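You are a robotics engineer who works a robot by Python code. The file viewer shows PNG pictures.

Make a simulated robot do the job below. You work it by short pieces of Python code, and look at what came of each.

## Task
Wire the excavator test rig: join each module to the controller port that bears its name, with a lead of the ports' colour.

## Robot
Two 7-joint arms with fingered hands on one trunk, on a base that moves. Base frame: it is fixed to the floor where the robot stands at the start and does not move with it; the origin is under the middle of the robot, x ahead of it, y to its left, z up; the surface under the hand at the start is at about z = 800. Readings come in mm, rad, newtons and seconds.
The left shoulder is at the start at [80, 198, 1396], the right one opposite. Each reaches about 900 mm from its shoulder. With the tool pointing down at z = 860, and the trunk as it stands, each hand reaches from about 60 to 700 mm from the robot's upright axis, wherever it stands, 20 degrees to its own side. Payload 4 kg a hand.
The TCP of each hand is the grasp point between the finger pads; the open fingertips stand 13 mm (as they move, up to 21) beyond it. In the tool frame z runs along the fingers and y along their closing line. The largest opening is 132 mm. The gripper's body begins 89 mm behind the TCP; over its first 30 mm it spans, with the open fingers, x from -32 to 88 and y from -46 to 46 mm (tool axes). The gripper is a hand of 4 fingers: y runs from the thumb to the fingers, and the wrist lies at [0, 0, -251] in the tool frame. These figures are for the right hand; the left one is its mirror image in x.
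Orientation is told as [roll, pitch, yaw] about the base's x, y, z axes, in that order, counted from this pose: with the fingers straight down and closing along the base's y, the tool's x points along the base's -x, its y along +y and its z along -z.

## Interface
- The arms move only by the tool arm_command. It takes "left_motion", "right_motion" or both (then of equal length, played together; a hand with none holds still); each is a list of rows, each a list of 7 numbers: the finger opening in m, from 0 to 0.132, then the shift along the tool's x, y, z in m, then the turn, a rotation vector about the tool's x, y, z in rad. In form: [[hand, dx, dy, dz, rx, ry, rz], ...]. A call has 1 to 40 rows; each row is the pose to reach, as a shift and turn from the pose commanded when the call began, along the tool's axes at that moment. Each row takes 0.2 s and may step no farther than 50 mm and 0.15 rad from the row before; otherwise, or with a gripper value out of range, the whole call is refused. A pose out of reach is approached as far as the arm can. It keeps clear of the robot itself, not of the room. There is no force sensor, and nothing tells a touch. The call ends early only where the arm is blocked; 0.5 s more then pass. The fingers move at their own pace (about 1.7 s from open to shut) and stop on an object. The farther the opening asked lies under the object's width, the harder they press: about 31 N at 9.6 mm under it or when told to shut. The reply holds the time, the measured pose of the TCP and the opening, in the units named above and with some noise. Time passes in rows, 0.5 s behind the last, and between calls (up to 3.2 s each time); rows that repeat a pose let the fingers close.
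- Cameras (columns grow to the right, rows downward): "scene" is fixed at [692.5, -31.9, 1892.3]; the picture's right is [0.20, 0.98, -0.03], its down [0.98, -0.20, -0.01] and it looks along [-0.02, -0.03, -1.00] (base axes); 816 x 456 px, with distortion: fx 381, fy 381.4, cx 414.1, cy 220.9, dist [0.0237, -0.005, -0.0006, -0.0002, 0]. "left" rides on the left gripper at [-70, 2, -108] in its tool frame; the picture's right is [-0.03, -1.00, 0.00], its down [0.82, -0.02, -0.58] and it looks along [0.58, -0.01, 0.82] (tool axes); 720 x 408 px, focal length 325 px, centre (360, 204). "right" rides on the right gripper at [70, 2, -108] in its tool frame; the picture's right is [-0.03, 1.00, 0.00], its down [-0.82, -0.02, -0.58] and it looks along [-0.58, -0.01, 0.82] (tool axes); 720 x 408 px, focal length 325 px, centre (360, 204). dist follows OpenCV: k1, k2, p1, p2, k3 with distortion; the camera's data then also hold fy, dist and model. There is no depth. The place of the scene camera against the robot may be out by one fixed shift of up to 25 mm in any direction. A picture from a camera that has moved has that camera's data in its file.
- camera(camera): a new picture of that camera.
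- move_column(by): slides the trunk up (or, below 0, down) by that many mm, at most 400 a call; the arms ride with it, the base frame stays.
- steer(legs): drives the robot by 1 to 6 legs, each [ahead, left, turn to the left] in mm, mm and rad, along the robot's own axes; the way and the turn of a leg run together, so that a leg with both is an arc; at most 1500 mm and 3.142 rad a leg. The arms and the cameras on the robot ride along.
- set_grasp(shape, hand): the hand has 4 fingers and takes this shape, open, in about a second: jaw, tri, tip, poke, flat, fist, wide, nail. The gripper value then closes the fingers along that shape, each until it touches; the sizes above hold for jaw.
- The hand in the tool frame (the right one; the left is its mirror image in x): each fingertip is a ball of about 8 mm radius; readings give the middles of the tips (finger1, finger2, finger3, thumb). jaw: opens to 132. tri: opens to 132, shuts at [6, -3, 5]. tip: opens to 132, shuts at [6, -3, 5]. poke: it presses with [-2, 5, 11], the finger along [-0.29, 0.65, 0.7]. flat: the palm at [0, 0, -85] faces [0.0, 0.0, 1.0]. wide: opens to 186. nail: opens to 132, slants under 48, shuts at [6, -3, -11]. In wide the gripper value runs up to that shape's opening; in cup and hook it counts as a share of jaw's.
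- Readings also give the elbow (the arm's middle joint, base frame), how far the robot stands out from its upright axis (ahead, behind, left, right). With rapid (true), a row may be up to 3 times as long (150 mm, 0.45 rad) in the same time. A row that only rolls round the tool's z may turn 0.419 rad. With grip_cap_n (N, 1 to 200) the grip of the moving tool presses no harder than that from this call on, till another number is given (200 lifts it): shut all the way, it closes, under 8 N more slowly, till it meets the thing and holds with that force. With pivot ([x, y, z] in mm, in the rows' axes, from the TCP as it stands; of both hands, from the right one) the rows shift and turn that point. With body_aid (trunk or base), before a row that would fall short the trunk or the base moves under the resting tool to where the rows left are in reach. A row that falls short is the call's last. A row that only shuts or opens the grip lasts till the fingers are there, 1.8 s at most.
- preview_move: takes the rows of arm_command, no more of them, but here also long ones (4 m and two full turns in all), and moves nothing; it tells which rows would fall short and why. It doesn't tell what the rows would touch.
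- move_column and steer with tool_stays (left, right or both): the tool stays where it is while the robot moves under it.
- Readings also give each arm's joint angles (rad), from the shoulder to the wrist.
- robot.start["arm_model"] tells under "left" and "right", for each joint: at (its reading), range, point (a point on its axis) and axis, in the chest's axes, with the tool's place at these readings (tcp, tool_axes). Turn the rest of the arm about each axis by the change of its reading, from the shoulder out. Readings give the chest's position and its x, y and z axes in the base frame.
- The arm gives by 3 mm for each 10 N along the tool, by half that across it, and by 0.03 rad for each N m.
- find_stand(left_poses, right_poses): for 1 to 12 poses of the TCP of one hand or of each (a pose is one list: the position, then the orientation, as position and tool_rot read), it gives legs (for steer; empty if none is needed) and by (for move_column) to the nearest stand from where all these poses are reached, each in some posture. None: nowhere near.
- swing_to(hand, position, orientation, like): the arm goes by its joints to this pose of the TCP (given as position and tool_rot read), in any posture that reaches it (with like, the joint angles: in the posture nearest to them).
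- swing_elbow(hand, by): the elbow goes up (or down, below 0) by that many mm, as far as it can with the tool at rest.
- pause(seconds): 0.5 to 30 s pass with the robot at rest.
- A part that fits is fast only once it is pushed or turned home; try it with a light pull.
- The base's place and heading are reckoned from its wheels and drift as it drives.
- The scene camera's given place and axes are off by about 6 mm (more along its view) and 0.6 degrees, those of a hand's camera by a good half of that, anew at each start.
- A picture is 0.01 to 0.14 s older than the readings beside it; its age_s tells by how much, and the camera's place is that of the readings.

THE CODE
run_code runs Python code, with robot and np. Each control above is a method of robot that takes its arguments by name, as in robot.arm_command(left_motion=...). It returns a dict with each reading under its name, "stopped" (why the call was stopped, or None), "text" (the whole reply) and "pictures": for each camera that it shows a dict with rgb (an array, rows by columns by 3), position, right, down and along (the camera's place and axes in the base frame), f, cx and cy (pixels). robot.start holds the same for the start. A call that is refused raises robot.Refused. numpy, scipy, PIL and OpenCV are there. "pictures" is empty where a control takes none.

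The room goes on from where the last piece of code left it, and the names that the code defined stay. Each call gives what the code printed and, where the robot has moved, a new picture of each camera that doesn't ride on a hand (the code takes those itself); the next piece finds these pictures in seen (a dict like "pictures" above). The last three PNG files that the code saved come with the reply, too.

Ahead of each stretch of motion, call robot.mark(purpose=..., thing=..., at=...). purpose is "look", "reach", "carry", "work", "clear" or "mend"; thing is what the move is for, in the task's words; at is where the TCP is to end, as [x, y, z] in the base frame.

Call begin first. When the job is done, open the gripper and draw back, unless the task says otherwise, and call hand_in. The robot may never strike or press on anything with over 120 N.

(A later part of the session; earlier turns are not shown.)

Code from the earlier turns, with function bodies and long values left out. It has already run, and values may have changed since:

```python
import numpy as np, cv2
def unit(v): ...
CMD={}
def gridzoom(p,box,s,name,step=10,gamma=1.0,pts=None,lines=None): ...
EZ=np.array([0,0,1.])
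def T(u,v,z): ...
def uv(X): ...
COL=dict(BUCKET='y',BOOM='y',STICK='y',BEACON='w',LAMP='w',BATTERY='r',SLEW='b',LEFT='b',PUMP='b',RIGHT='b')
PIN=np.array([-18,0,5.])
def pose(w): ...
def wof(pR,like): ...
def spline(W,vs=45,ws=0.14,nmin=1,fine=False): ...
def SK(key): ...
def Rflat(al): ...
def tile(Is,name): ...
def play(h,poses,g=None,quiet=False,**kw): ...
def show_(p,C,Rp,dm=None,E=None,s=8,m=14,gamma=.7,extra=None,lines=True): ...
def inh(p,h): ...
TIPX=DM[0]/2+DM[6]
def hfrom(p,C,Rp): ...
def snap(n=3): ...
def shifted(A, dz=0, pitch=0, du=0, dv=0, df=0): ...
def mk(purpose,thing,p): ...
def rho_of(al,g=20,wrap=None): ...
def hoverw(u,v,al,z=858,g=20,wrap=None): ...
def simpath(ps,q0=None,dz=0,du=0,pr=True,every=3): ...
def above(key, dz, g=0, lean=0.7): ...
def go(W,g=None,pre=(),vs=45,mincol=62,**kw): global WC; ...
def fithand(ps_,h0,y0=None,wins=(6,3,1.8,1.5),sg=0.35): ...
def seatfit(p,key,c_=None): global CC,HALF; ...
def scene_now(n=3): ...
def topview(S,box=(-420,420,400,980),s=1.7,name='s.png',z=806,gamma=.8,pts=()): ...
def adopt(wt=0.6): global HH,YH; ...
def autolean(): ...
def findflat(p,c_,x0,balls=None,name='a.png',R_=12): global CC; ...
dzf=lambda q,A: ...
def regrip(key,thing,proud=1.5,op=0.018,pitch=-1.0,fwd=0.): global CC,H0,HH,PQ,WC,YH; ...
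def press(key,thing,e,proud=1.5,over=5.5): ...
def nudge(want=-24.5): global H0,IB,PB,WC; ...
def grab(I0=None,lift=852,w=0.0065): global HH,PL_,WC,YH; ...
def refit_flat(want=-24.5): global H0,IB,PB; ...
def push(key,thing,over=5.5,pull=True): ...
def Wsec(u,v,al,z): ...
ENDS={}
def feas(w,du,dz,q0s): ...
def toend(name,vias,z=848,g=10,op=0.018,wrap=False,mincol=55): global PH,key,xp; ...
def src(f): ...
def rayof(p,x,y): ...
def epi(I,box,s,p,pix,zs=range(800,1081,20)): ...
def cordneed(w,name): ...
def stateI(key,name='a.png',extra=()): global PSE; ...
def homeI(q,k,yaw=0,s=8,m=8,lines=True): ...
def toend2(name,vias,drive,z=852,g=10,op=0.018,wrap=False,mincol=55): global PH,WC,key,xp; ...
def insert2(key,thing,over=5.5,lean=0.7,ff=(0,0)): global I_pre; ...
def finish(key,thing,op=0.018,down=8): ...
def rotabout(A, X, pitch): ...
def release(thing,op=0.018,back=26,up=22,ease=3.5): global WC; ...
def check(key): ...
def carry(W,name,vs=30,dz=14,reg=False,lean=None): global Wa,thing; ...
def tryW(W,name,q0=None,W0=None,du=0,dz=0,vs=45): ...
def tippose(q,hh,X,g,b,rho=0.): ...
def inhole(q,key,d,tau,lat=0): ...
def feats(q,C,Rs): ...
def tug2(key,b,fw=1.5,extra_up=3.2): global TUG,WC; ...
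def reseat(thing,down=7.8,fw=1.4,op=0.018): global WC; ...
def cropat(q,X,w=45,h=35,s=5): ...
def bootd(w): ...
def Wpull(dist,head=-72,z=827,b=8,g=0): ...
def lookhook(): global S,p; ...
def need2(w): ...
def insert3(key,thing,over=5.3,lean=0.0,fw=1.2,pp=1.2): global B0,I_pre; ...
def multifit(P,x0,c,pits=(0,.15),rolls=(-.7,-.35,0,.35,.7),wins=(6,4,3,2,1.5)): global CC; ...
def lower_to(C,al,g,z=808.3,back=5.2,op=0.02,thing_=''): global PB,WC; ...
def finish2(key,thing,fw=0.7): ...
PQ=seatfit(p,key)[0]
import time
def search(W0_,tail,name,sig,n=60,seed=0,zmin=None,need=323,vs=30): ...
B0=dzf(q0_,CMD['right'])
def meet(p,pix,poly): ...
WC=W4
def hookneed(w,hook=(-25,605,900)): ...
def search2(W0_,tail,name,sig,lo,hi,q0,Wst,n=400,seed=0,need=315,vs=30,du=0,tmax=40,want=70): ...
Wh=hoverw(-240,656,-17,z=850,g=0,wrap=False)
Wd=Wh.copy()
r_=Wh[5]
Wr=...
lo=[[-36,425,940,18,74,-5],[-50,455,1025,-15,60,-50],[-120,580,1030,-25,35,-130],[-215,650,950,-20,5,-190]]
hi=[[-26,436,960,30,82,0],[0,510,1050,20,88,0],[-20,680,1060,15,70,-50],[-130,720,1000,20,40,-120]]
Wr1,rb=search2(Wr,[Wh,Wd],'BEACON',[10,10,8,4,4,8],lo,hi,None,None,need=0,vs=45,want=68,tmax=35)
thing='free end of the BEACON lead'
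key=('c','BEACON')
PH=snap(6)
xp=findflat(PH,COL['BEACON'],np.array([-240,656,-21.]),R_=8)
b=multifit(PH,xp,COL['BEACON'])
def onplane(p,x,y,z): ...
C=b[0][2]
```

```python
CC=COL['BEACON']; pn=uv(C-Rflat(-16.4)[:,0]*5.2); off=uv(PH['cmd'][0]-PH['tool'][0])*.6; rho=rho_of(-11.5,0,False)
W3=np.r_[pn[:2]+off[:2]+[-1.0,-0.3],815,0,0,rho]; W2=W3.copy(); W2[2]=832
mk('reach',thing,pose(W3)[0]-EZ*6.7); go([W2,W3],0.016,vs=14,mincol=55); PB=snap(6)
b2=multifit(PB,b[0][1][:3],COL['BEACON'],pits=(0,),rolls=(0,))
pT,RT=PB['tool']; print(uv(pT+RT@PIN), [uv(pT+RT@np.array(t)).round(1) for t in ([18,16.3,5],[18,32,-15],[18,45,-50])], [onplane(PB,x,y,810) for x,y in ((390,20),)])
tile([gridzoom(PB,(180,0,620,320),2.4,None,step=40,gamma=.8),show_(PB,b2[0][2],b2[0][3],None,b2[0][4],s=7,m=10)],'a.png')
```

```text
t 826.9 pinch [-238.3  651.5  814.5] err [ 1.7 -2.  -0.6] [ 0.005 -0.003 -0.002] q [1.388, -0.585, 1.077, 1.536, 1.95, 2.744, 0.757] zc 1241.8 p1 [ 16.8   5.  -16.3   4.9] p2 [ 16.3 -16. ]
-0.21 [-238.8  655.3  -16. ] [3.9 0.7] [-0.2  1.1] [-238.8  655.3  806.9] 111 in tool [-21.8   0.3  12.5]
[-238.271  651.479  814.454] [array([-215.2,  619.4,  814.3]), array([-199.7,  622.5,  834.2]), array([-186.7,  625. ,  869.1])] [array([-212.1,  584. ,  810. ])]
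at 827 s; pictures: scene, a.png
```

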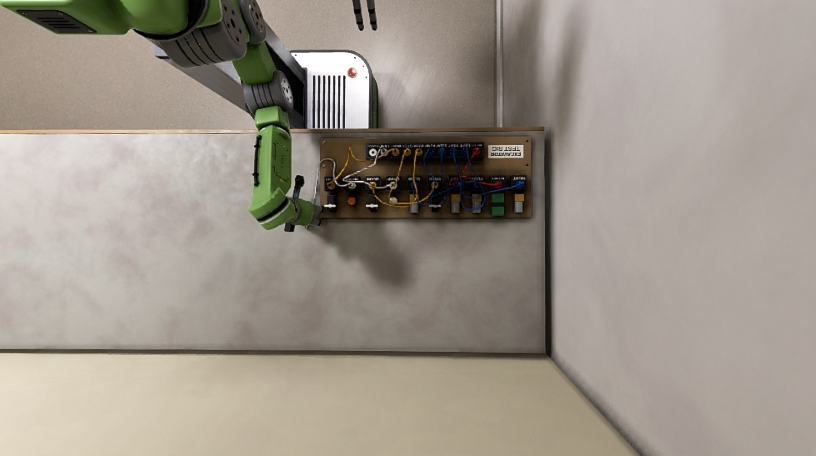

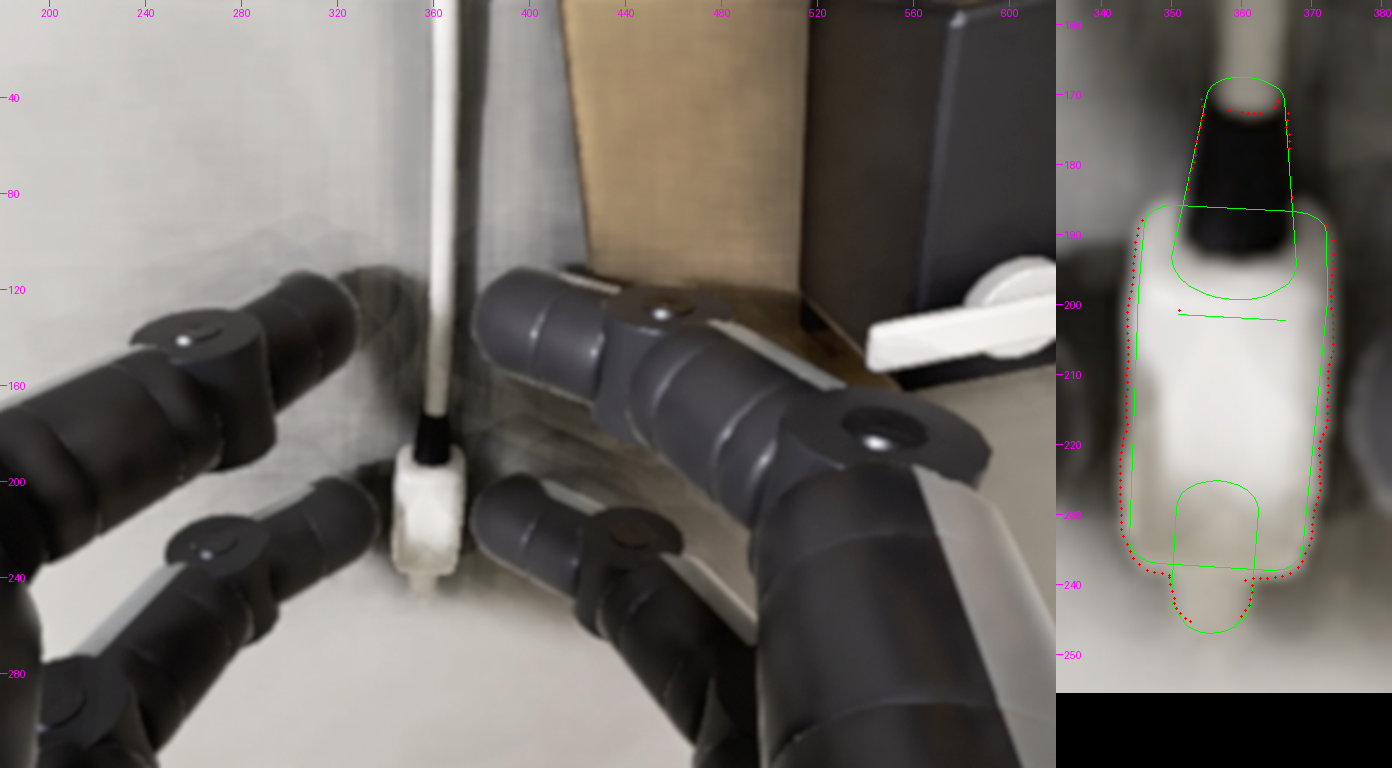

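```python
xdir=uv(PB['tool'][1][:,0]); W5=WC.copy(); W5[:2]+=xdir[:2]*1.5; W5[2]-=6.0; W5[5]=rho_of(-13,0,False); A=pose(W5)
# where the plug will be in the hand
q_=dict(PB); dP=A[0]-PB['cmd'][0]; dR=A[1]@PB['cmd'][1].T; pT,RT=PB['tool']; Cn=pT+dR.T@(b2[0][2]-pT-dP); H0=hfrom(PB,Cn,dR.T@b2[0][3]); H0[1]=0.2; print(H0)
W4=W5.copy(); W4[2]=850; W4[0]-=2; ps=[A,A,A,A,A]+spline([W5,W4],vs=14)
play('right',ps,[0.016,0.016,0.0065,0.0065,0.0065,0.0065,0.0065]+[0.002]*(len(ps)-7),grip_cap_n=12); WC=W4
PL_=snap(5); YH,HH,E=fithand([PL_],H0,np.zeros(6)); print('in hand',YH[:3].round(2),np.degrees(YH[3:]).round(1),[len(e) for e in E],HH, autolean(), above(key,14,g=30,lean=0))
tile([show_(PL_,*inh(PL_,HH),None,E,s=6,m=16),gridzoom(PL_,(290,100,430,280),3.3,None,step=0,gamma=.7)],'a.png')
```

```text
[-23.293   0.2     6.528  -0.019   0.07    0.055]
t 829.4 pinch [-241.1  650.   851.1] err [ 0.6 -2.   1. ] [ 0.003 -0.004  0.   ] q [1.395, -0.691, 1.312, 1.442, 1.84, 2.862, 0.668] zc 1241.8 p1 [ 11.5   5.5 -11.    4.3] p2 [ 4.9 -7.8]
in hand [ 0.12 -0.26  0.18] [ 0.4  3.1 -3.2] [63, 26, 20, 8, 6] [-23.075   0.216   6.993  -0.008   0.124   0.001] 0.0 [-48.516 465.064 872.502  30.     82.874   0.   ]
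at 829 s; pictures: scene, a.png
```

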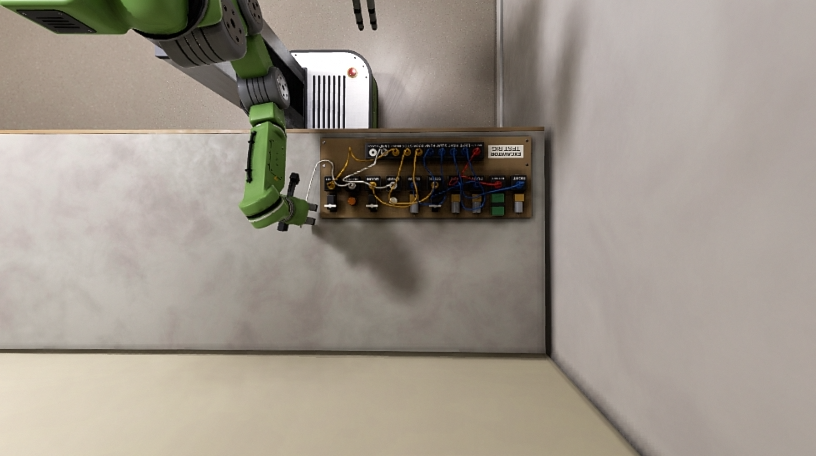

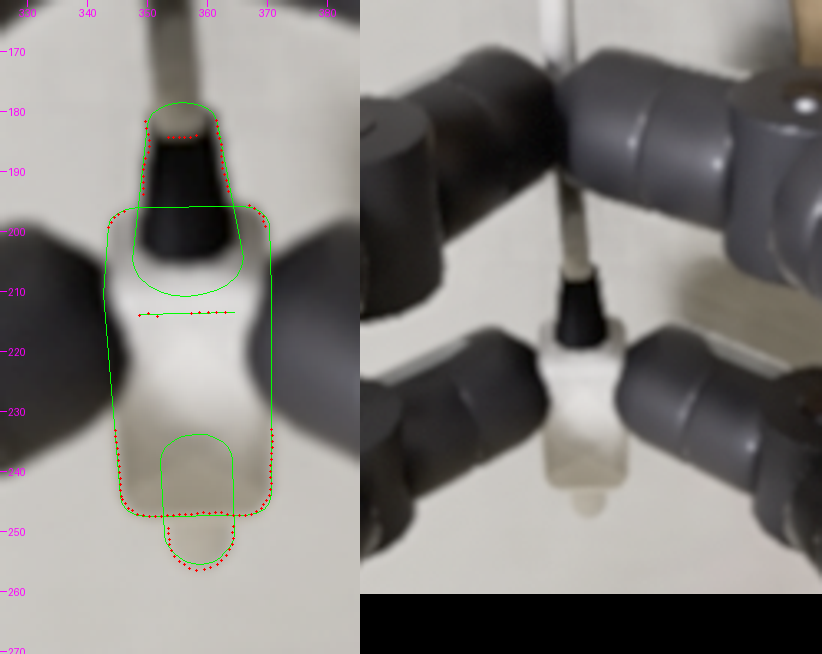

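```python
def dens(P,n=6):
    P=np.array(P,float); return np.vstack([a+(b_-a)*t for a,b_ in zip(P[:-1],P[1:]) for t in np.arange(n)/n])
CORD=np.vstack([dens([(-161,556,866),(-160,556,895),(-133,547,910),(-112,524,919),(-92,476,945),(-75,500,955),(-55,507,934),(-31,498,915),(-6,483,905),(20,464,866)]),
  dens([(13,556,880),(-41,568,888),(-81,557,899),(-109,555,925),(-75,538,945),(-32,514,930),(-24,482,908)]),
  dens([(44,479,896),(27,550,932),(5,590,955),(50,615,945),(100,600,910)]),dens([(-47,566,885),(-34,590,899),(12,619,905),(49,620,897)]),dens([(-180,617,850),(-148,617,850)])])
CORDW=np.array([T(*c) for c in CORD])
HP=np.array([[-45,0,7,6],[18,0,5,12],[18,32,-15,11],[18,-32,-15,11],[-18,32,-15,11],[-18,-32,-15,11],[18,44,-50,13],[18,-44,-50,13],[-18,44,-50,13],[-18,-44,-50,13],[0,0,-110,52],[0,0,-160,48],[0,0,-210,48],[0,0,-251,58],[72,0,-112,24]],float)
def handclear(ps): return np.array([(np.linalg.norm((p+HP[:,:3]@R.T)[:,None]-CORDW[None],axis=2).min(1)-HP[:,3]).min() for p,R in ps])
Wa=above(key,14,g=30,lean=0); tail=[[Wa[0]+2,Wa[1]-2,955,30,Wa[4]-1,0],[Wa[0],Wa[1]-1,905,30,Wa[4],0],Wa]
def evalW(W):
    ps=spline([WC]+[np.array(w,float) for w in list(W)+tail],vs=30,ws=.146); q,bad,cc,le=simpath(ps,pr=False); hc=handclear(ps); return bad,round(cc),round(le),len(ps),round(hc[1:-5].min()),max(cordneed(w,'BEACON')[0] for w in W),hc
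W0_=np.array([[-243,660,900,0,12,-192],[-195,695,995,-10,58,-182],[-105,640,1058,-28,80,-140],[-46,510,1030,-4,85,-40]],float)
lo=np.array([[-255,645,880,-30,0,-210],[-240,600,960,-40,20,-210],[-170,540,1030,-40,50,-190],[-80,470,1005,-20,70,-100]]); hi=np.array([[-225,690,930,30,35,-170],[-170,740,1050,30,75,-100],[-30,700,1090,30,90,-50],[-20,540,1050,30,90,-10]])
sig=np.array([10,10,8,4,4,7.]); rr=np.random.default_rng(1)
def cst(W):
    r=evalW(W); return 30*r[0]+max(66-r[1],0)+.7*max(28-r[4],0)+.4*max(r[5]-290,0)+.5*r[3]+.05*np.abs((W-W0_)/sig).sum(),r
cur=W0_.copy(); cb,rb=cst(cur); print(rb[:6]); t0=time.time()
while time.time()-t0<70:
    W=np.clip(cur+rr.normal(size=cur.shape)*sig*(rr.random(cur.shape)<.35),lo,hi); c_,r=cst(W)
    if c_<cb: cb,rb,cur=c_,r,W
print(rb[:6],rb[6].round()); Wc1=cur.round(); print(Wc1)
```

```text
(np.int64(0), 72, 925, 37, 33, 277)
(np.int64(0), 71, 925, 36, 35, 277) [30. 49. 62. 72. 76. 67. 59. 52. 45. 43. 44. 39. 40. 47. 55. 51. 50. 46. 45. 47. 46. 46. 48. 48. 48. 48. 48. 47. 45. 41. 35. 24.  5.  5. 13. 16.]
[[-243.  660.  900.   -5.   16. -192.]
 [-195.  701.  995.  -10.   58. -182.]
 [-112.  640. 1058.  -26.   80. -140.]
 [ -46.  507. 1030.   -4.   85.  -40.]]
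at 829 s; pictures: none, as the robot has not moved
```

```python
thing='BEACON lead to the controller port BEACON'; mk('carry',thing,pose(Wa)[0])
Wm=[-78,572,1048,-16,83,-95]
print(evalW(list(Wc1[:3])+[Wm,Wc1[3]])[:6])
go(list(Wc1[:3])+[Wm],0.002,vs=26,mincol=55,grip_cap_n=12)
S=scene_now(5); topview(S,(-300,140,380,760),3,'s.png'); p=snap(3); tile([gridzoom(p,(0,0,720,408),1.9,None,step=0,gamma=.7)],'a.png')
```

```text
(np.int64(0), 71, 925, 36, 35, 277)
t 833.9 pinch [ -74.6  571.3 1049.6] err [ 3.4 -0.8  1.6] [ 0.004  0.005 -0.005] q [-0.038, -0.745, 1.094, 1.693, 0.586, 2.452, 0.246] zc 1240.2 p1 [ 11.5   5.5 -11.    4.3] p2 [ 4.9 -8.4]
at 834 s; pictures: scene, s.png, a.png
```

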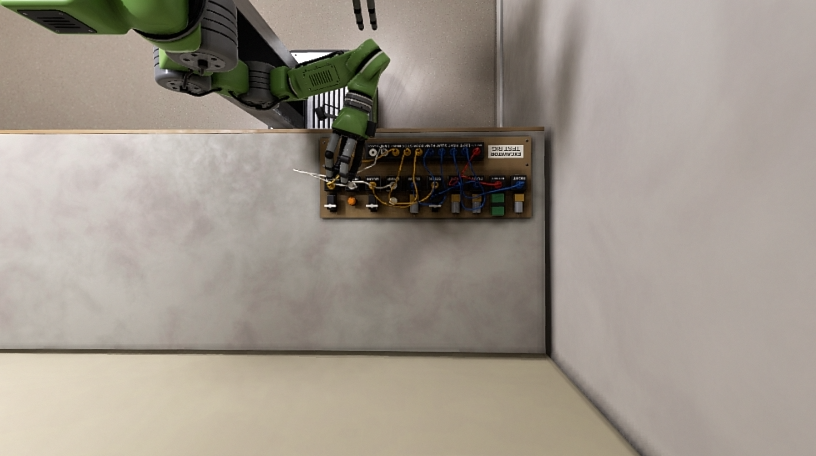

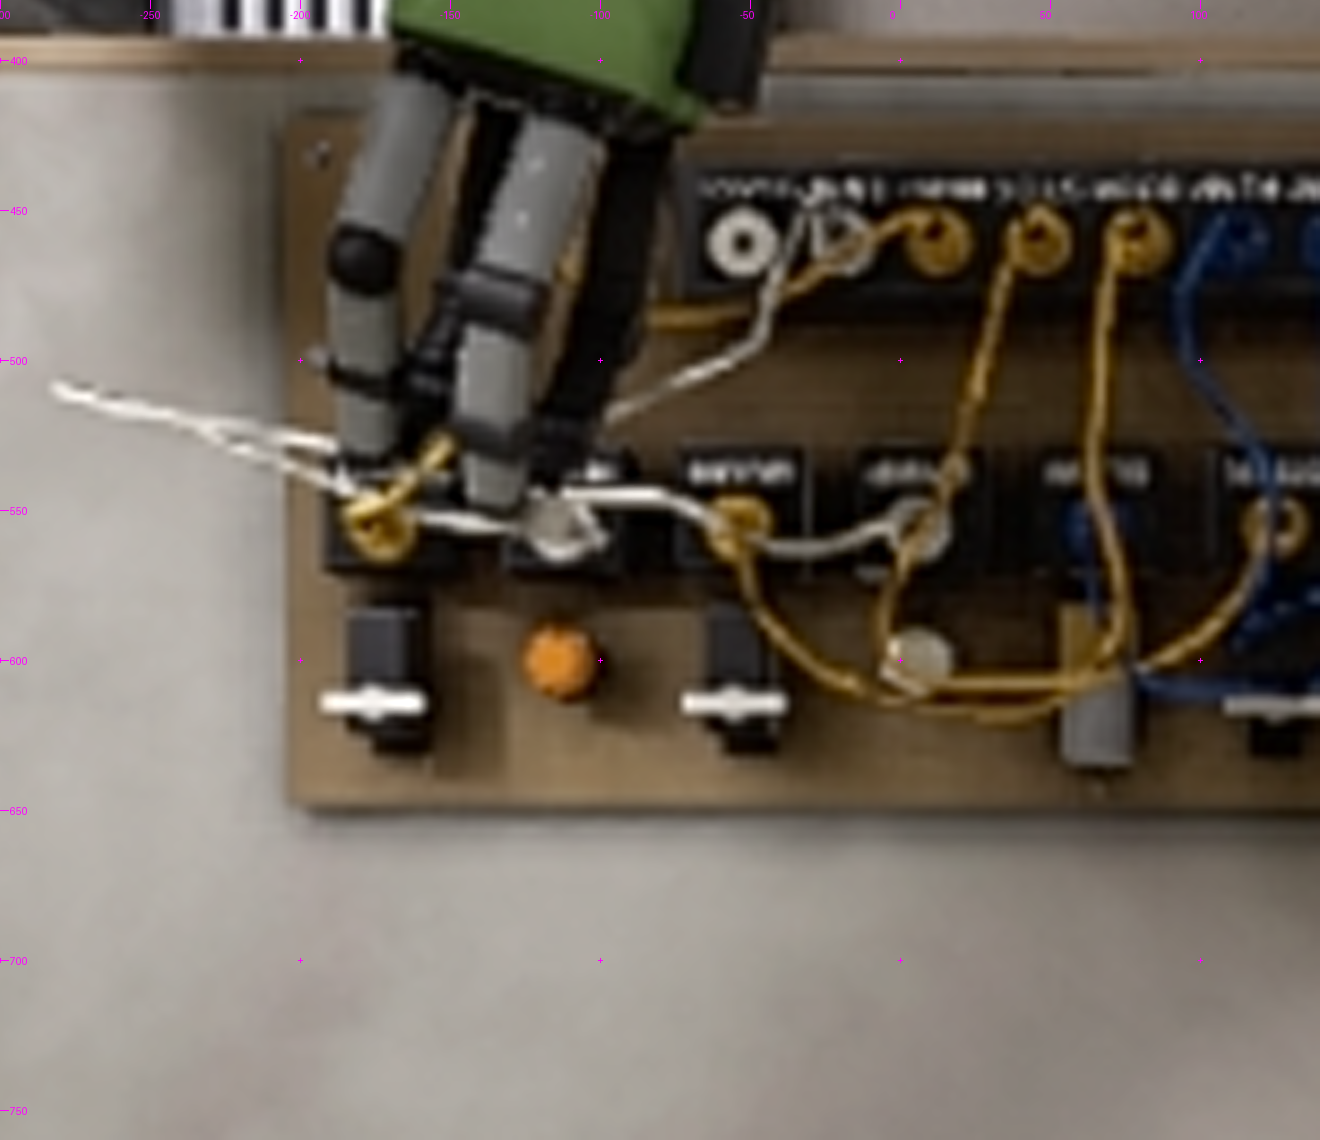

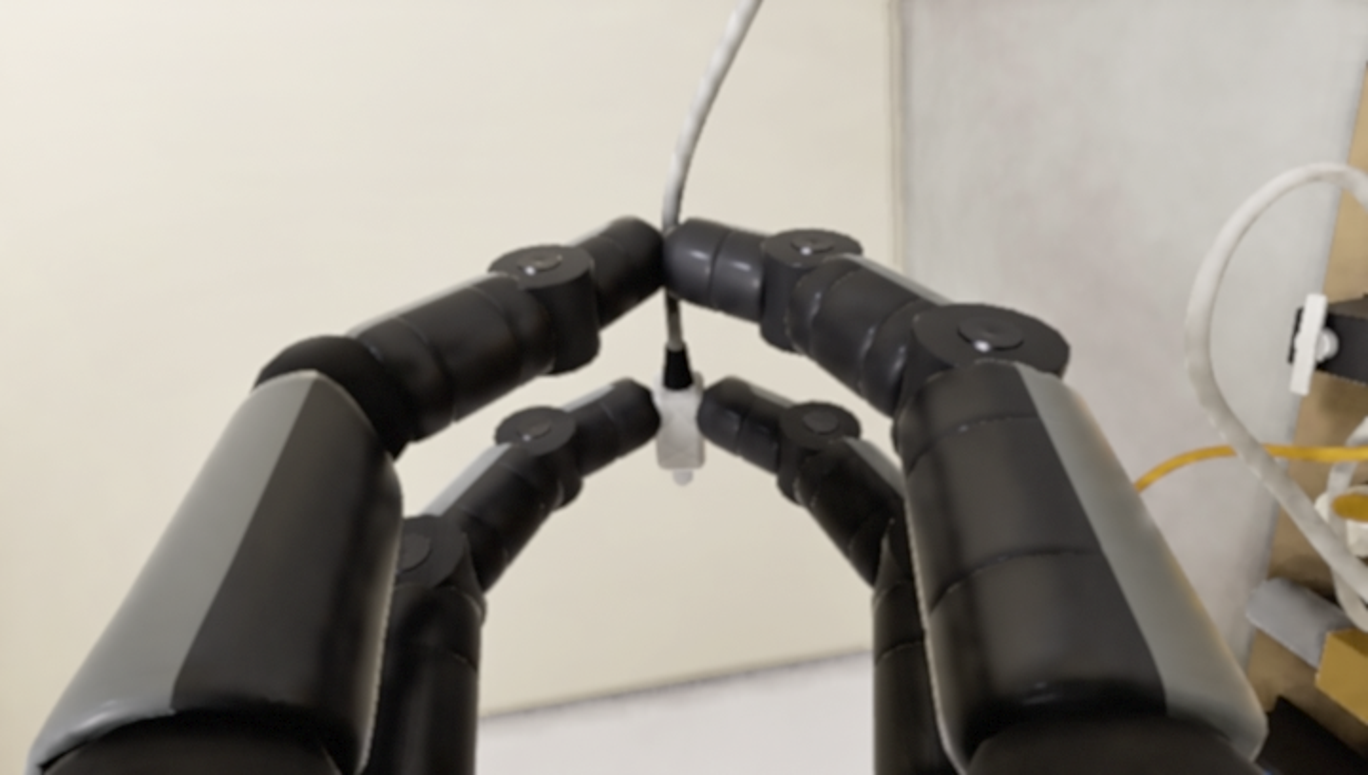

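```python
e=carry([[-50,503,1026,-2,85,-38]],'BEACON',lean=0); S=scene_now(4); topview(S,(-300,140,380,760),3,'s.png')
```

```text
0 59 973 [276, 249, 214, 199] [-48.516 465.064 872.502  30.     82.874   0.   ]
t 838.1 pinch [-45.9 464.2 874.3] err [ 2.5 -0.8  1.8] [-0.004  0.002  0.003] q [-0.637, -1.061, 0.789, 1.758, 1.012, 2.054, -0.59] zc 1237.8 p1 [ 11.5   5.5 -11.    4.3] p2 [ 5.2 -8.4]
pnp d [-0.96  0.76  0.1 ] rot [0.    0.006 0.   ] {'mBUCKET': (39, np.float64(-0.06)), 'mSTICK': (31, np.float64(-0.01)), 'mBATTERY': (16, np.float64(-0.02)), 'cBEACON': (45, np.float64(-0.05)), 'cSLEW': (20, np.float64(0.02)), 'cRIGHT': (19, np.float64(0.04)), 'cLEFT': (15, np.float64(-0.01)), 'cBATTERY': (14, np.float64(0.02))} med 0.07
refit [ 0.4  -0.35  0.32] [ 0.6  4.2 -3.2] tip moves [ 0.37 -0.09  0.63]
tip-socket [ 1.66 -0.31 15.9 ] axis [ 0.1 -0.3]
at 840 s; pictures: scene, a.png, s.png
```

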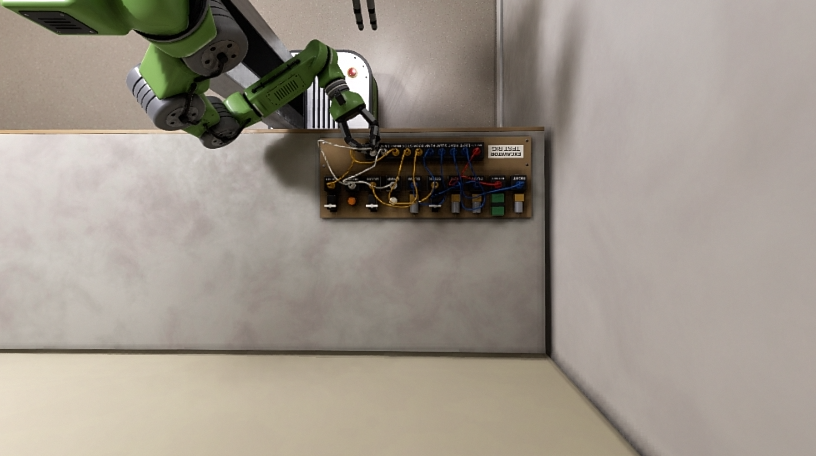

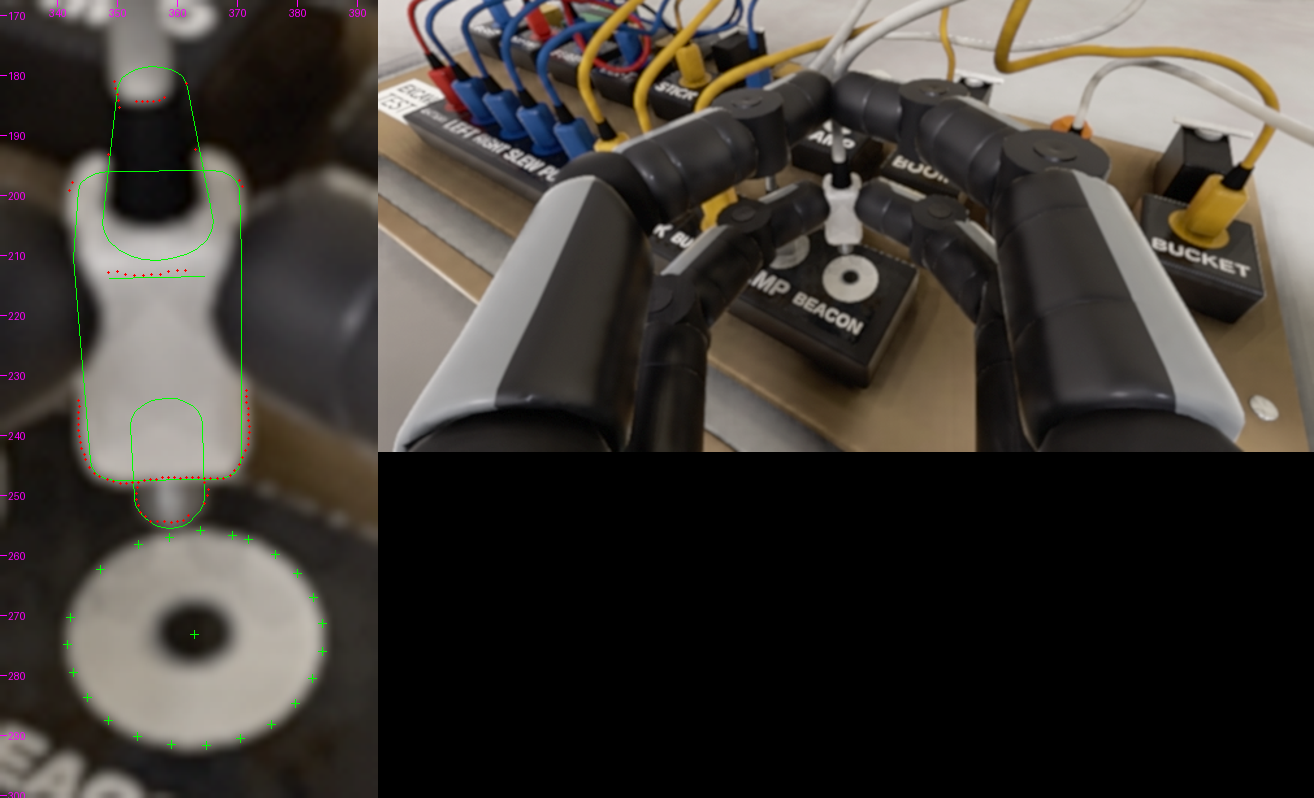

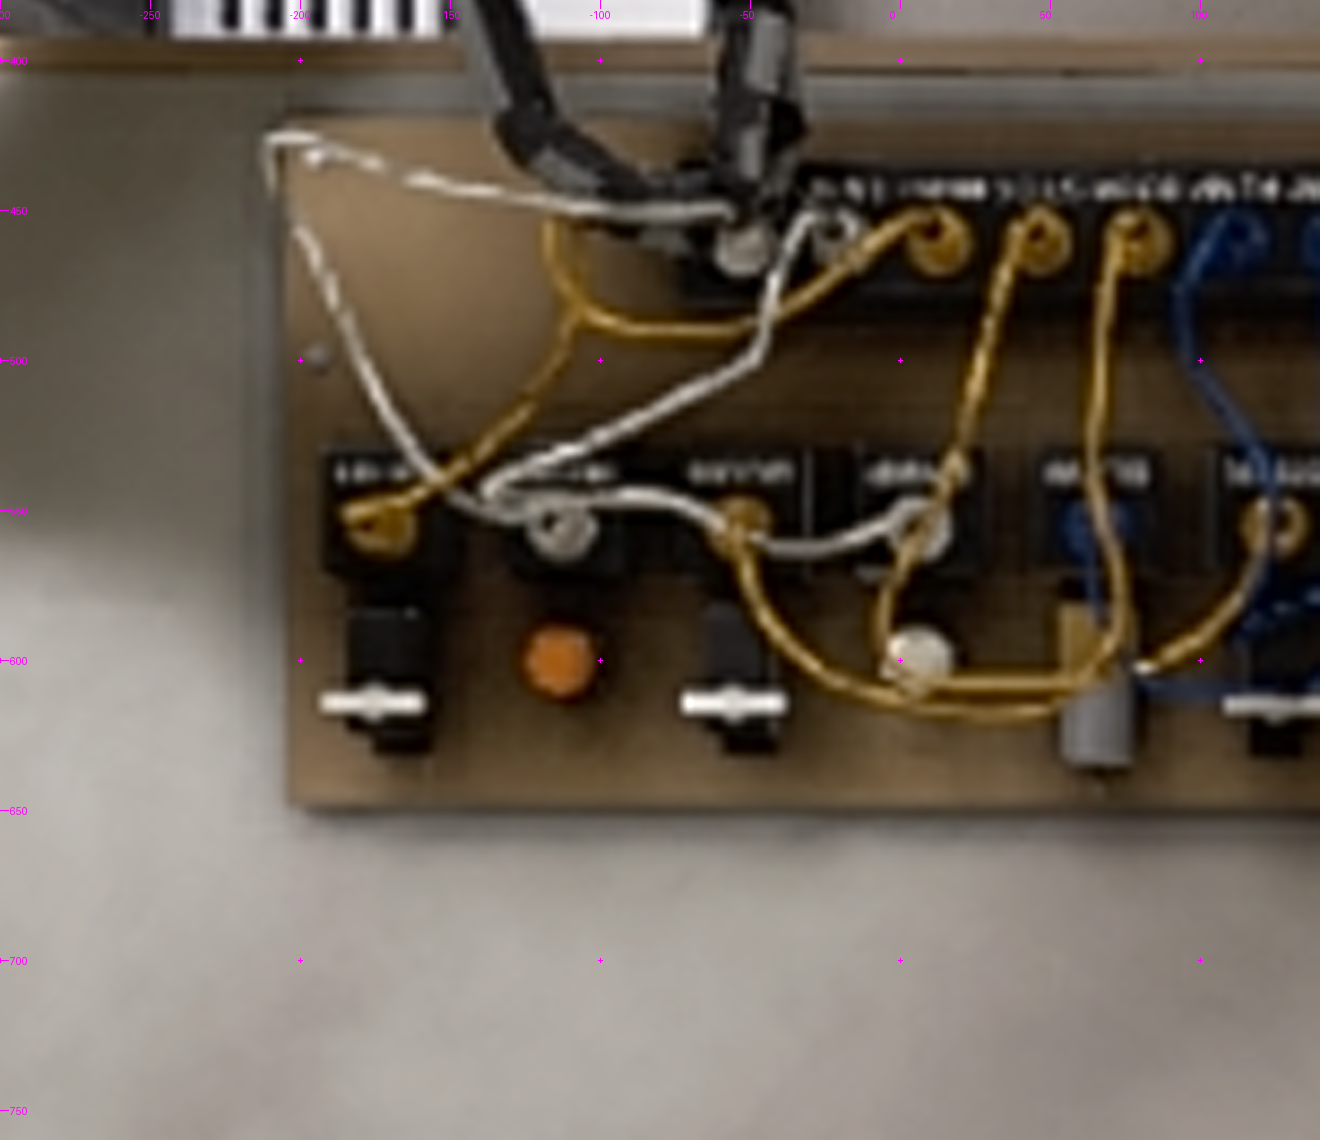

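```python
PQ_B=PQ; adopt(0.5); print(HH); co=insert3(key,thing,over=5.6,lean=0.0,fw=1.1,pp=1.2)
```

```text
[-22.916   0.128   7.111  -0.006   0.134   0.   ]
t 840.6 pinch [-49.4 464.5 860.6] err [ 0.8 -0.7  1.6] [-0.003  0.002 -0.   ] q [-0.648, -1.044, 0.763, 1.742, 1.016, 2.065, -0.578] zc 1235.4 p1 [ 11.5   5.5 -11.    4.3] p2 [ 5.2 -8.4]
pnp d [0.   0.23 0.65] rot [ 0.002  0.006 -0.001] {'mBUCKET': (39, np.float64(-0.06)), 'mSTICK': (26, np.float64(-0.06)), 'cBEACON': (20, np.float64(0.01)), 'cBUCKET': (23, np.float64(-0.02)), 'cPUMP': (22, np.float64(0.03)), 'cSLEW': (24, np.float64(0.09)), 'cRIGHT': (18, np.float64(0.02)), 'cLEFT': (15, np.float64(-0.03)), 'cBATTERY': (15, np.float64(0.02))} med 0.09
tip-socket [-0.84 -0.41  2.87] axis [-0.1  0. ]
t 842.5 pinch [-47.6 463.3 850. ] err [ 1.2 -3.5  8.5] [ 0.001  0.01  -0.   ] q [-0.632, -1.025, 0.745, 1.723, 1.049, 2.032, -0.543] zc 1236.2 p1 [  9.9   4.  -10.    4.7] p2 [ 2.6 -4.4]
tip if no slip [-0.57 -1.8  -7.72] centre off [-0.4  -1.57  1.18] pinch off [-0.97 -2.82 17.95]  boot 0.57 front 1.80
at 842 s; pictures: scene, a.png
```

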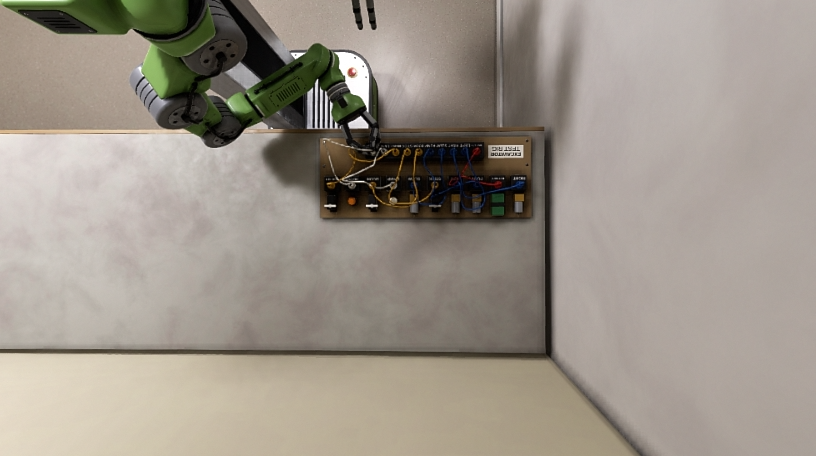

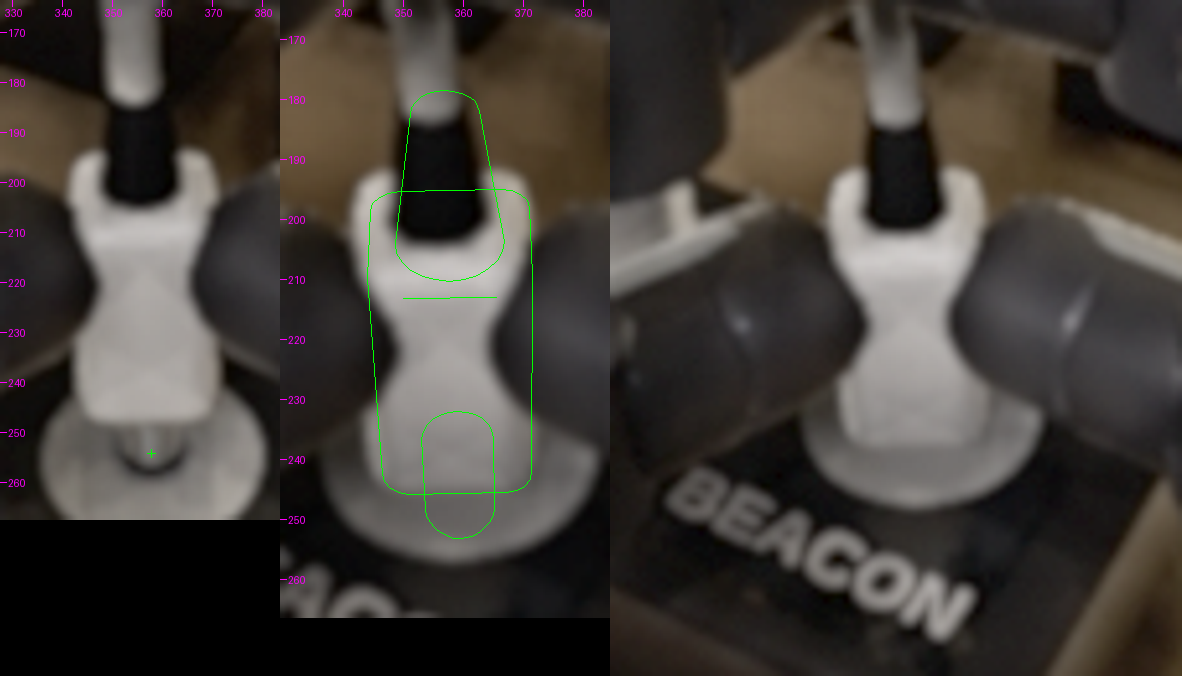

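```python
print(B0); g1,rise=tug2(key,B0,fw=0.9,extra_up=1.8); p=snap(6); q,Cs,Rs,z,gap=seatfit(p,key); pT,RT=q['tool']; print(z,gap,uv(pT+RT@PIN-SK(key)))
tile(TUG+[homeI(q,key,30,s=6,m=10,lines=False)],'a.png')
```

```text
2.281631558621143
t 843.5 pinch [-47.8 463.8 852.7] err [ 1.6 -2.1  2.6] [-0.001 -0.001 -0.004] q [-0.635, -1.031, 0.74, 1.758, 1.049, 2.042, -0.576] zc 1231.9 p1 [ 10.8   5.  -10.4   5. ] p2 [ 2.6 -4.8]
push gave 6.9, pull gives 0.0, hand rose 1.8
1.219001085455587 2.6999999999999797 [-1.081 -1.879 19.758]
at 844 s; pictures: scene, a.png
```

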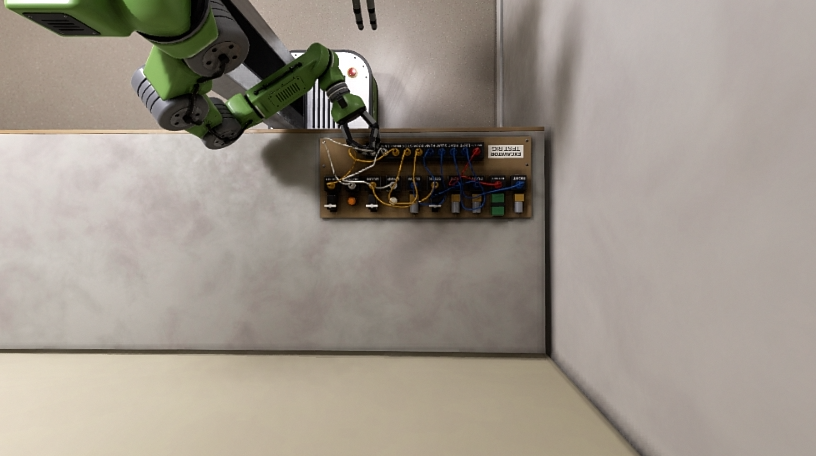

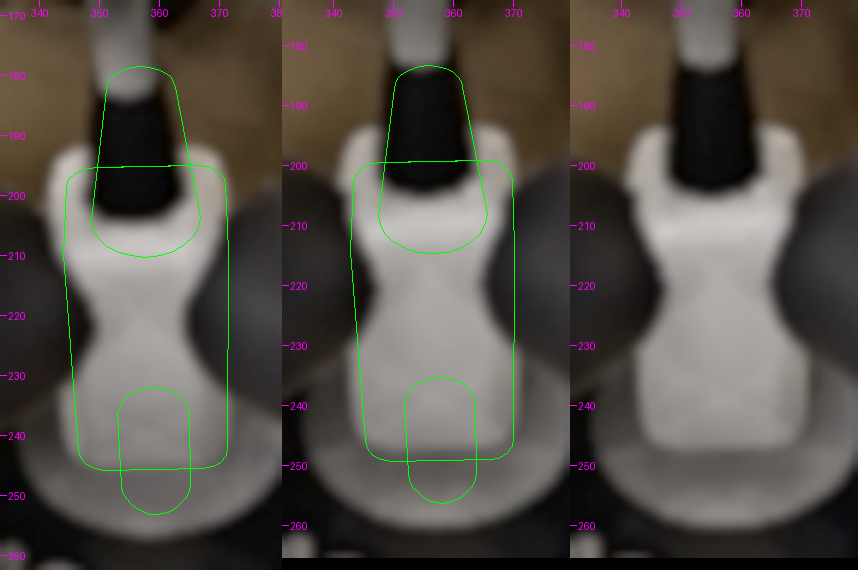

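```python
thing='BEACON lead in the controller port BEACON'
A=shifted(CMD['right'],-0.6,0,df=1.4); mk('mend',thing,A[0])
play('right',[CMD['right'],A],0.016,grip_cap_n=12); WC=wof(A,WC)
p=snap(8); q,Cs,Rs,z,gap=seatfit(p,key); pT,RT=q['tool']; e_=uv(pT+RT@PIN-SK(key)); print(z,gap,e_,'fwd %.2f lat %.2f'%(e_[0]*.5+e_[1]*.866,e_[0]*.866-e_[1]*.5),len(q['rings']),dzf(q,CMD['right']))
tile([homeI(q,key,30,s=8,m=10),homeI(q,key,30,s=8,m=10,lines=False),gridzoom(p,(200,100,520,330),2.6,None,step=0,gamma=.7)],'a.png')
```

```text
t 844.8 pinch [-47.4 464.9 851.7] err [ 1.3 -2.1  2.1] [-0.002  0.001 -0.004] q [-0.627, -1.028, 0.738, 1.758, 1.054, 2.03, -0.567] zc 1231.9 p1 [ 16.4   5.  -16.3   4.5] p2 [ 16.8 -15.3]
2.2948975115013646 2.59999999999998 [-0.068 -0.48  19.338] fwd -0.45 lat 0.18 11 2.4677422135448523
at 845 s; pictures: scene, a.png
```

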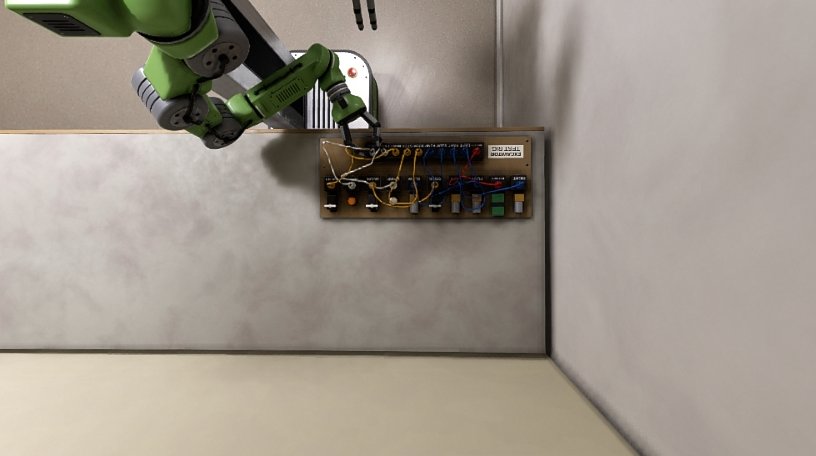

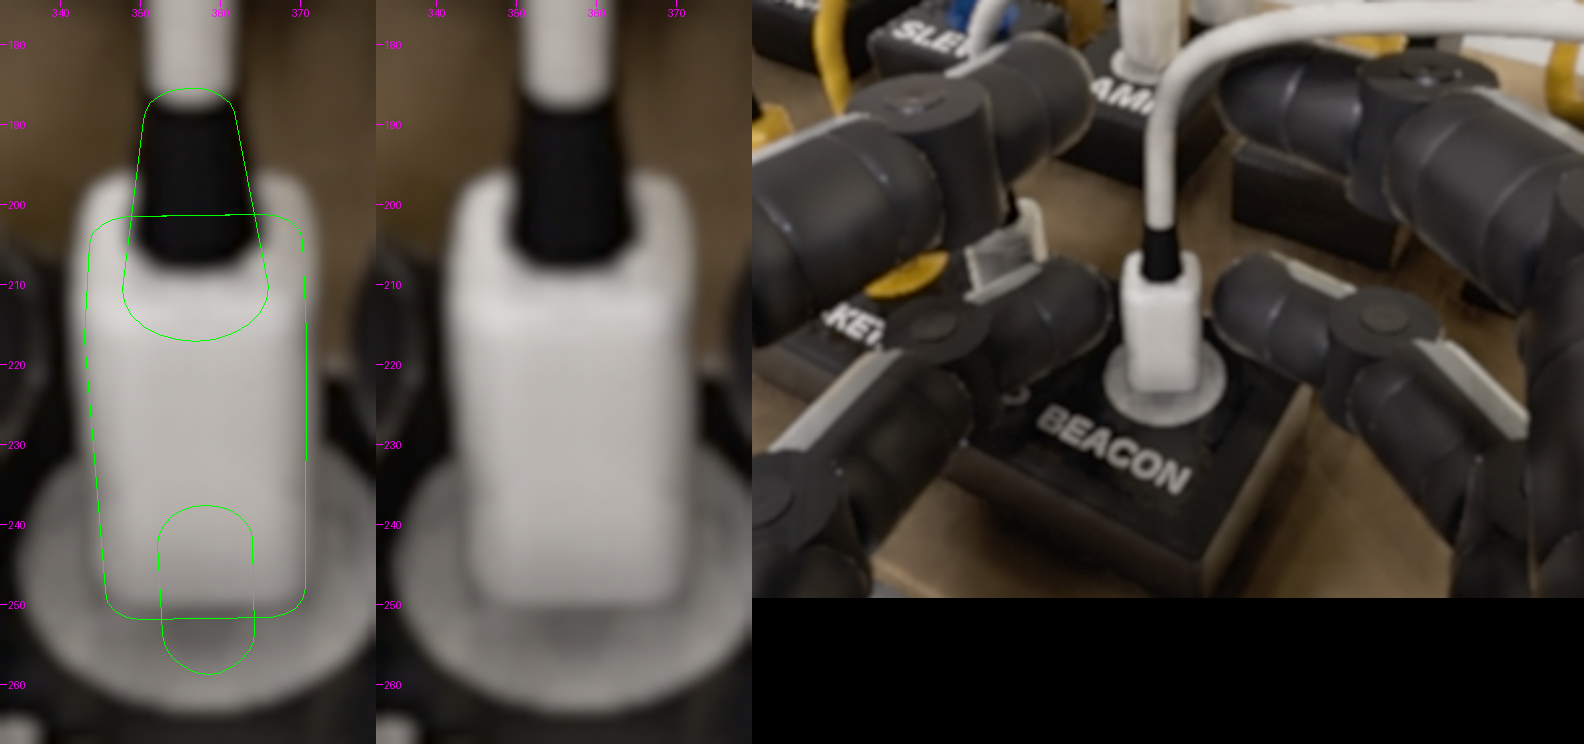

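```python
A=shifted(CMD['right'],-0.9,0,df=-0.1); mk('work',thing,shifted(A,-8.8)[0])
play('right',[A,A,A],0.002,grip_cap_n=12,quiet=True)
p=snap(5); q0_=seatfit(p,key)[0]; B0=dzf(q0_,CMD['right']); I_pre=homeI(q0_,key,30,s=6,m=12); pT,RT=q0_['tool']; print('B0',B0,'pinch',uv(pT+RT@PIN-SK(key)))
yv=unit(RT[:,1]*[1,1,0]); Rs=np.stack([-EZ,yv,np.cross(-EZ,yv)],1); HH=hfrom(q0_,SK(key)+EZ*(TIPX-8.9+2.0),Rs); H0=HH.copy(); YH=np.zeros(6); CC=COL['BEACON']
play('right',[shifted(A,-8.8*t,pp,df=2.0*t) for t,pp in((.08,0),(.3,.3),(.55,.6),(.8,.9),(1,1.2))],0.002,grip_cap_n=200)
co=stateI(key,extra=[I_pre])
```

```text
B0 1.954221465456385 pinch [ 0.574 -0.022 17.924]
t 847.7 pinch [-47.5 464.6 847.2] err [ 0.  -4.2  7.3] [-0.005  0.009  0.003] q [-0.604, -0.976, 0.651, 1.824, 1.079, 2.004, -0.586] zc 1230.8 p1 [12.4  3.7 -9.1  3.8] p2 [ 6.3 -1.1]
tip if no slip [ 0.75 -0.93 -8.55] centre off [ 0.78 -0.65  0.35] pinch off [ 1.36 -0.61 16.28]  boot 0.12 front 1.15
at 848 s; pictures: scene, a.png
```

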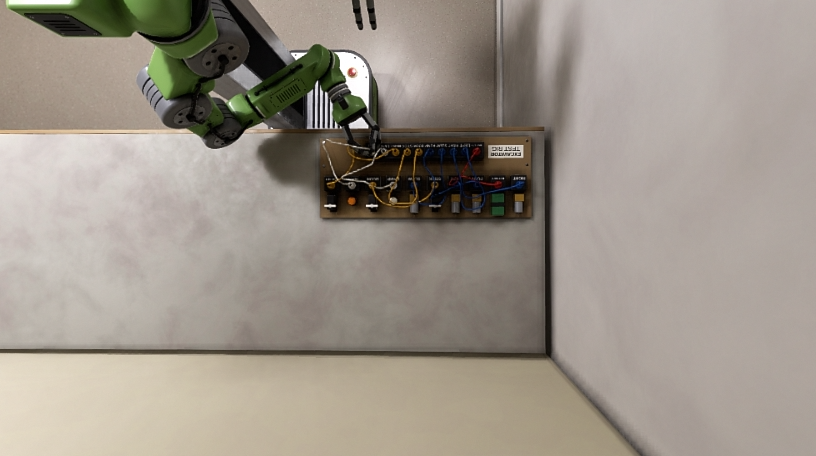

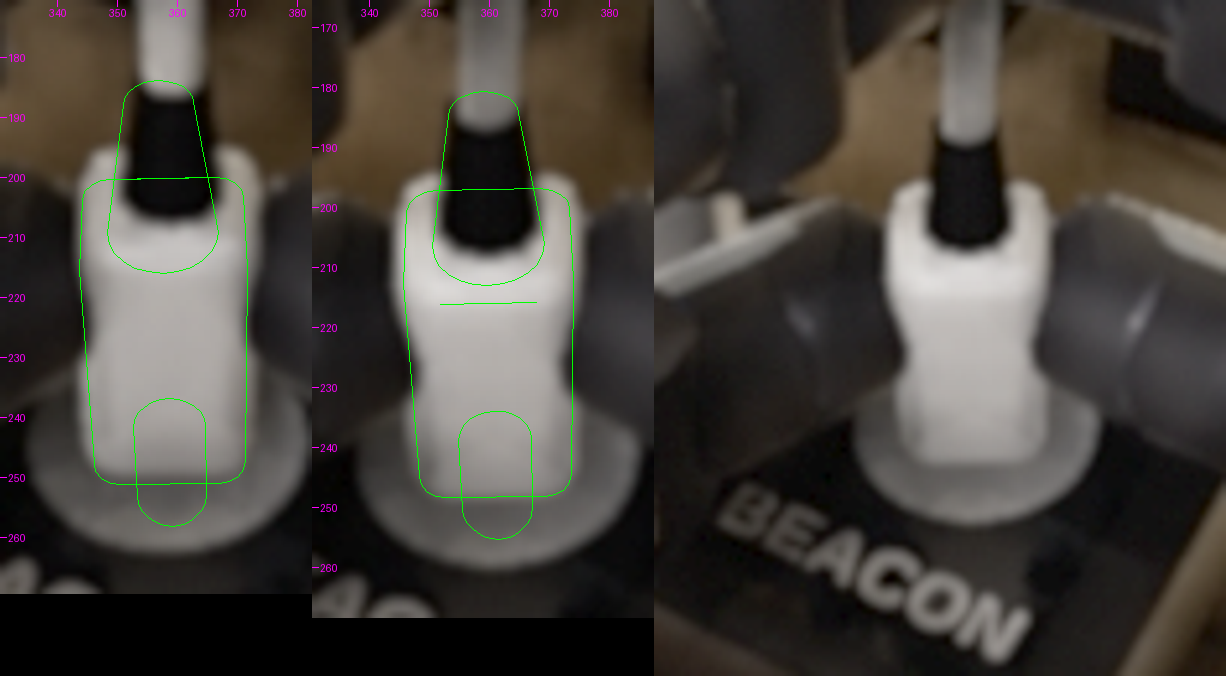

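```python
g1,rise=tug2(key,B0,fw=2.0,extra_up=1.9); p=snap(8); q,Cs,Rs,z,gap=seatfit(p,key); pT,RT=q['tool']; print(z,gap,uv(pT+RT@PIN-SK(key)),dzf(q,CMD['right']))
tile(TUG+[homeI(q,key,30,s=6,m=10,lines=False)],'a.png')
```

```text
t 848.7 pinch [-46.6 464.6 849.9] err [ 2.1 -2.3  1. ] [-0.005 -0.002  0.   ] q [-0.614, -0.986, 0.66, 1.838, 1.075, 2.023, -0.606] zc 1229.0 p1 [ 12.9   5.2 -10.3   4.6] p2 [ 6.3 -2.5]
push gave 7.2, pull gives -0.3, hand rose 1.6
1.7980600169993397 2.099999999999982 [ 0.963 -0.156 17.881] 1.6605185027445941
at 849 s; pictures: scene, a.png
```

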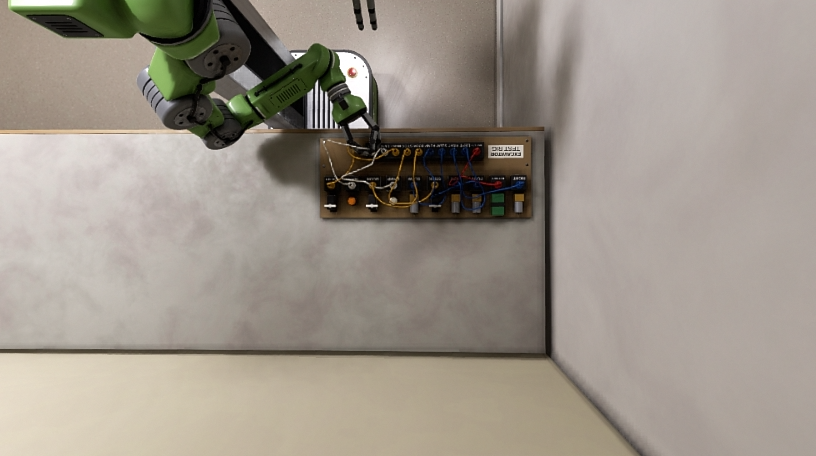

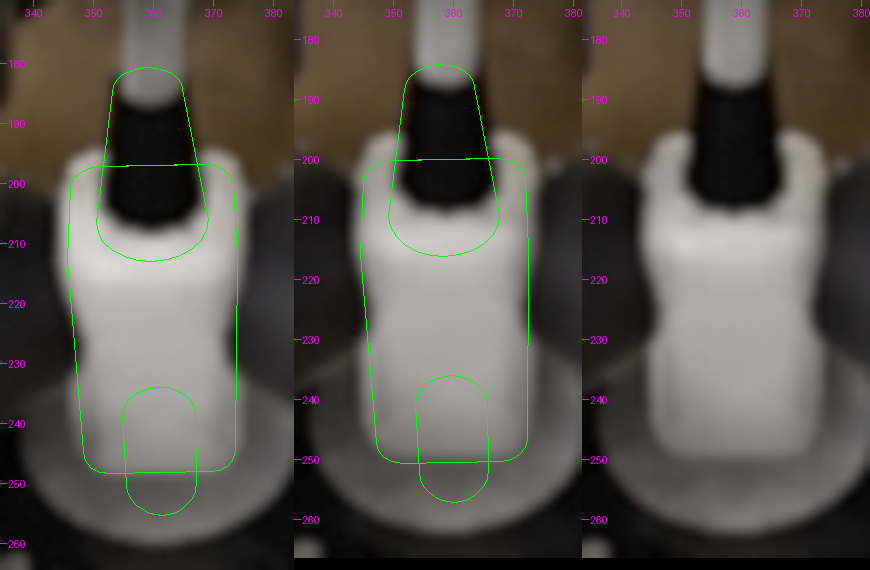

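```python
def meas_plug(tag):
    p=snap(8); q,Cs,Rs,z,gap=seatfit(p,key); pT,RT=q['tool']; print(tag,'boot %.2f front %.2f'%(z,gap),'pinch',uv(pT+RT@PIN-SK(key)).round(2),'give %.2f'%(dzf(q,CMD['right'])-B0)); return homeI(q,key,30,s=6,m=14)
play('right',[shifted(CMD['right'],2.2)],0.002,grip_cap_n=12); I1=meas_plug('+2.2'); tile([TUG[1],I1],'a.png')
```

```text
t 849.5 pinch [-47.7 466.1 850.2] err [ 1.1 -0.7 -0.9] [-0.003 -0.004 -0.001] q [-0.611, -0.988, 0.663, 1.841, 1.079, 2.019, -0.609] zc 1229.0 p1 [ 12.9   5.2 -10.3   4.6] p2 [ 6.3 -1.6]
+2.2 boot 3.06 front 3.00 pinch [ 1.03  0.48 18.71] give -1.67
at 850 s; pictures: scene, a.png
```

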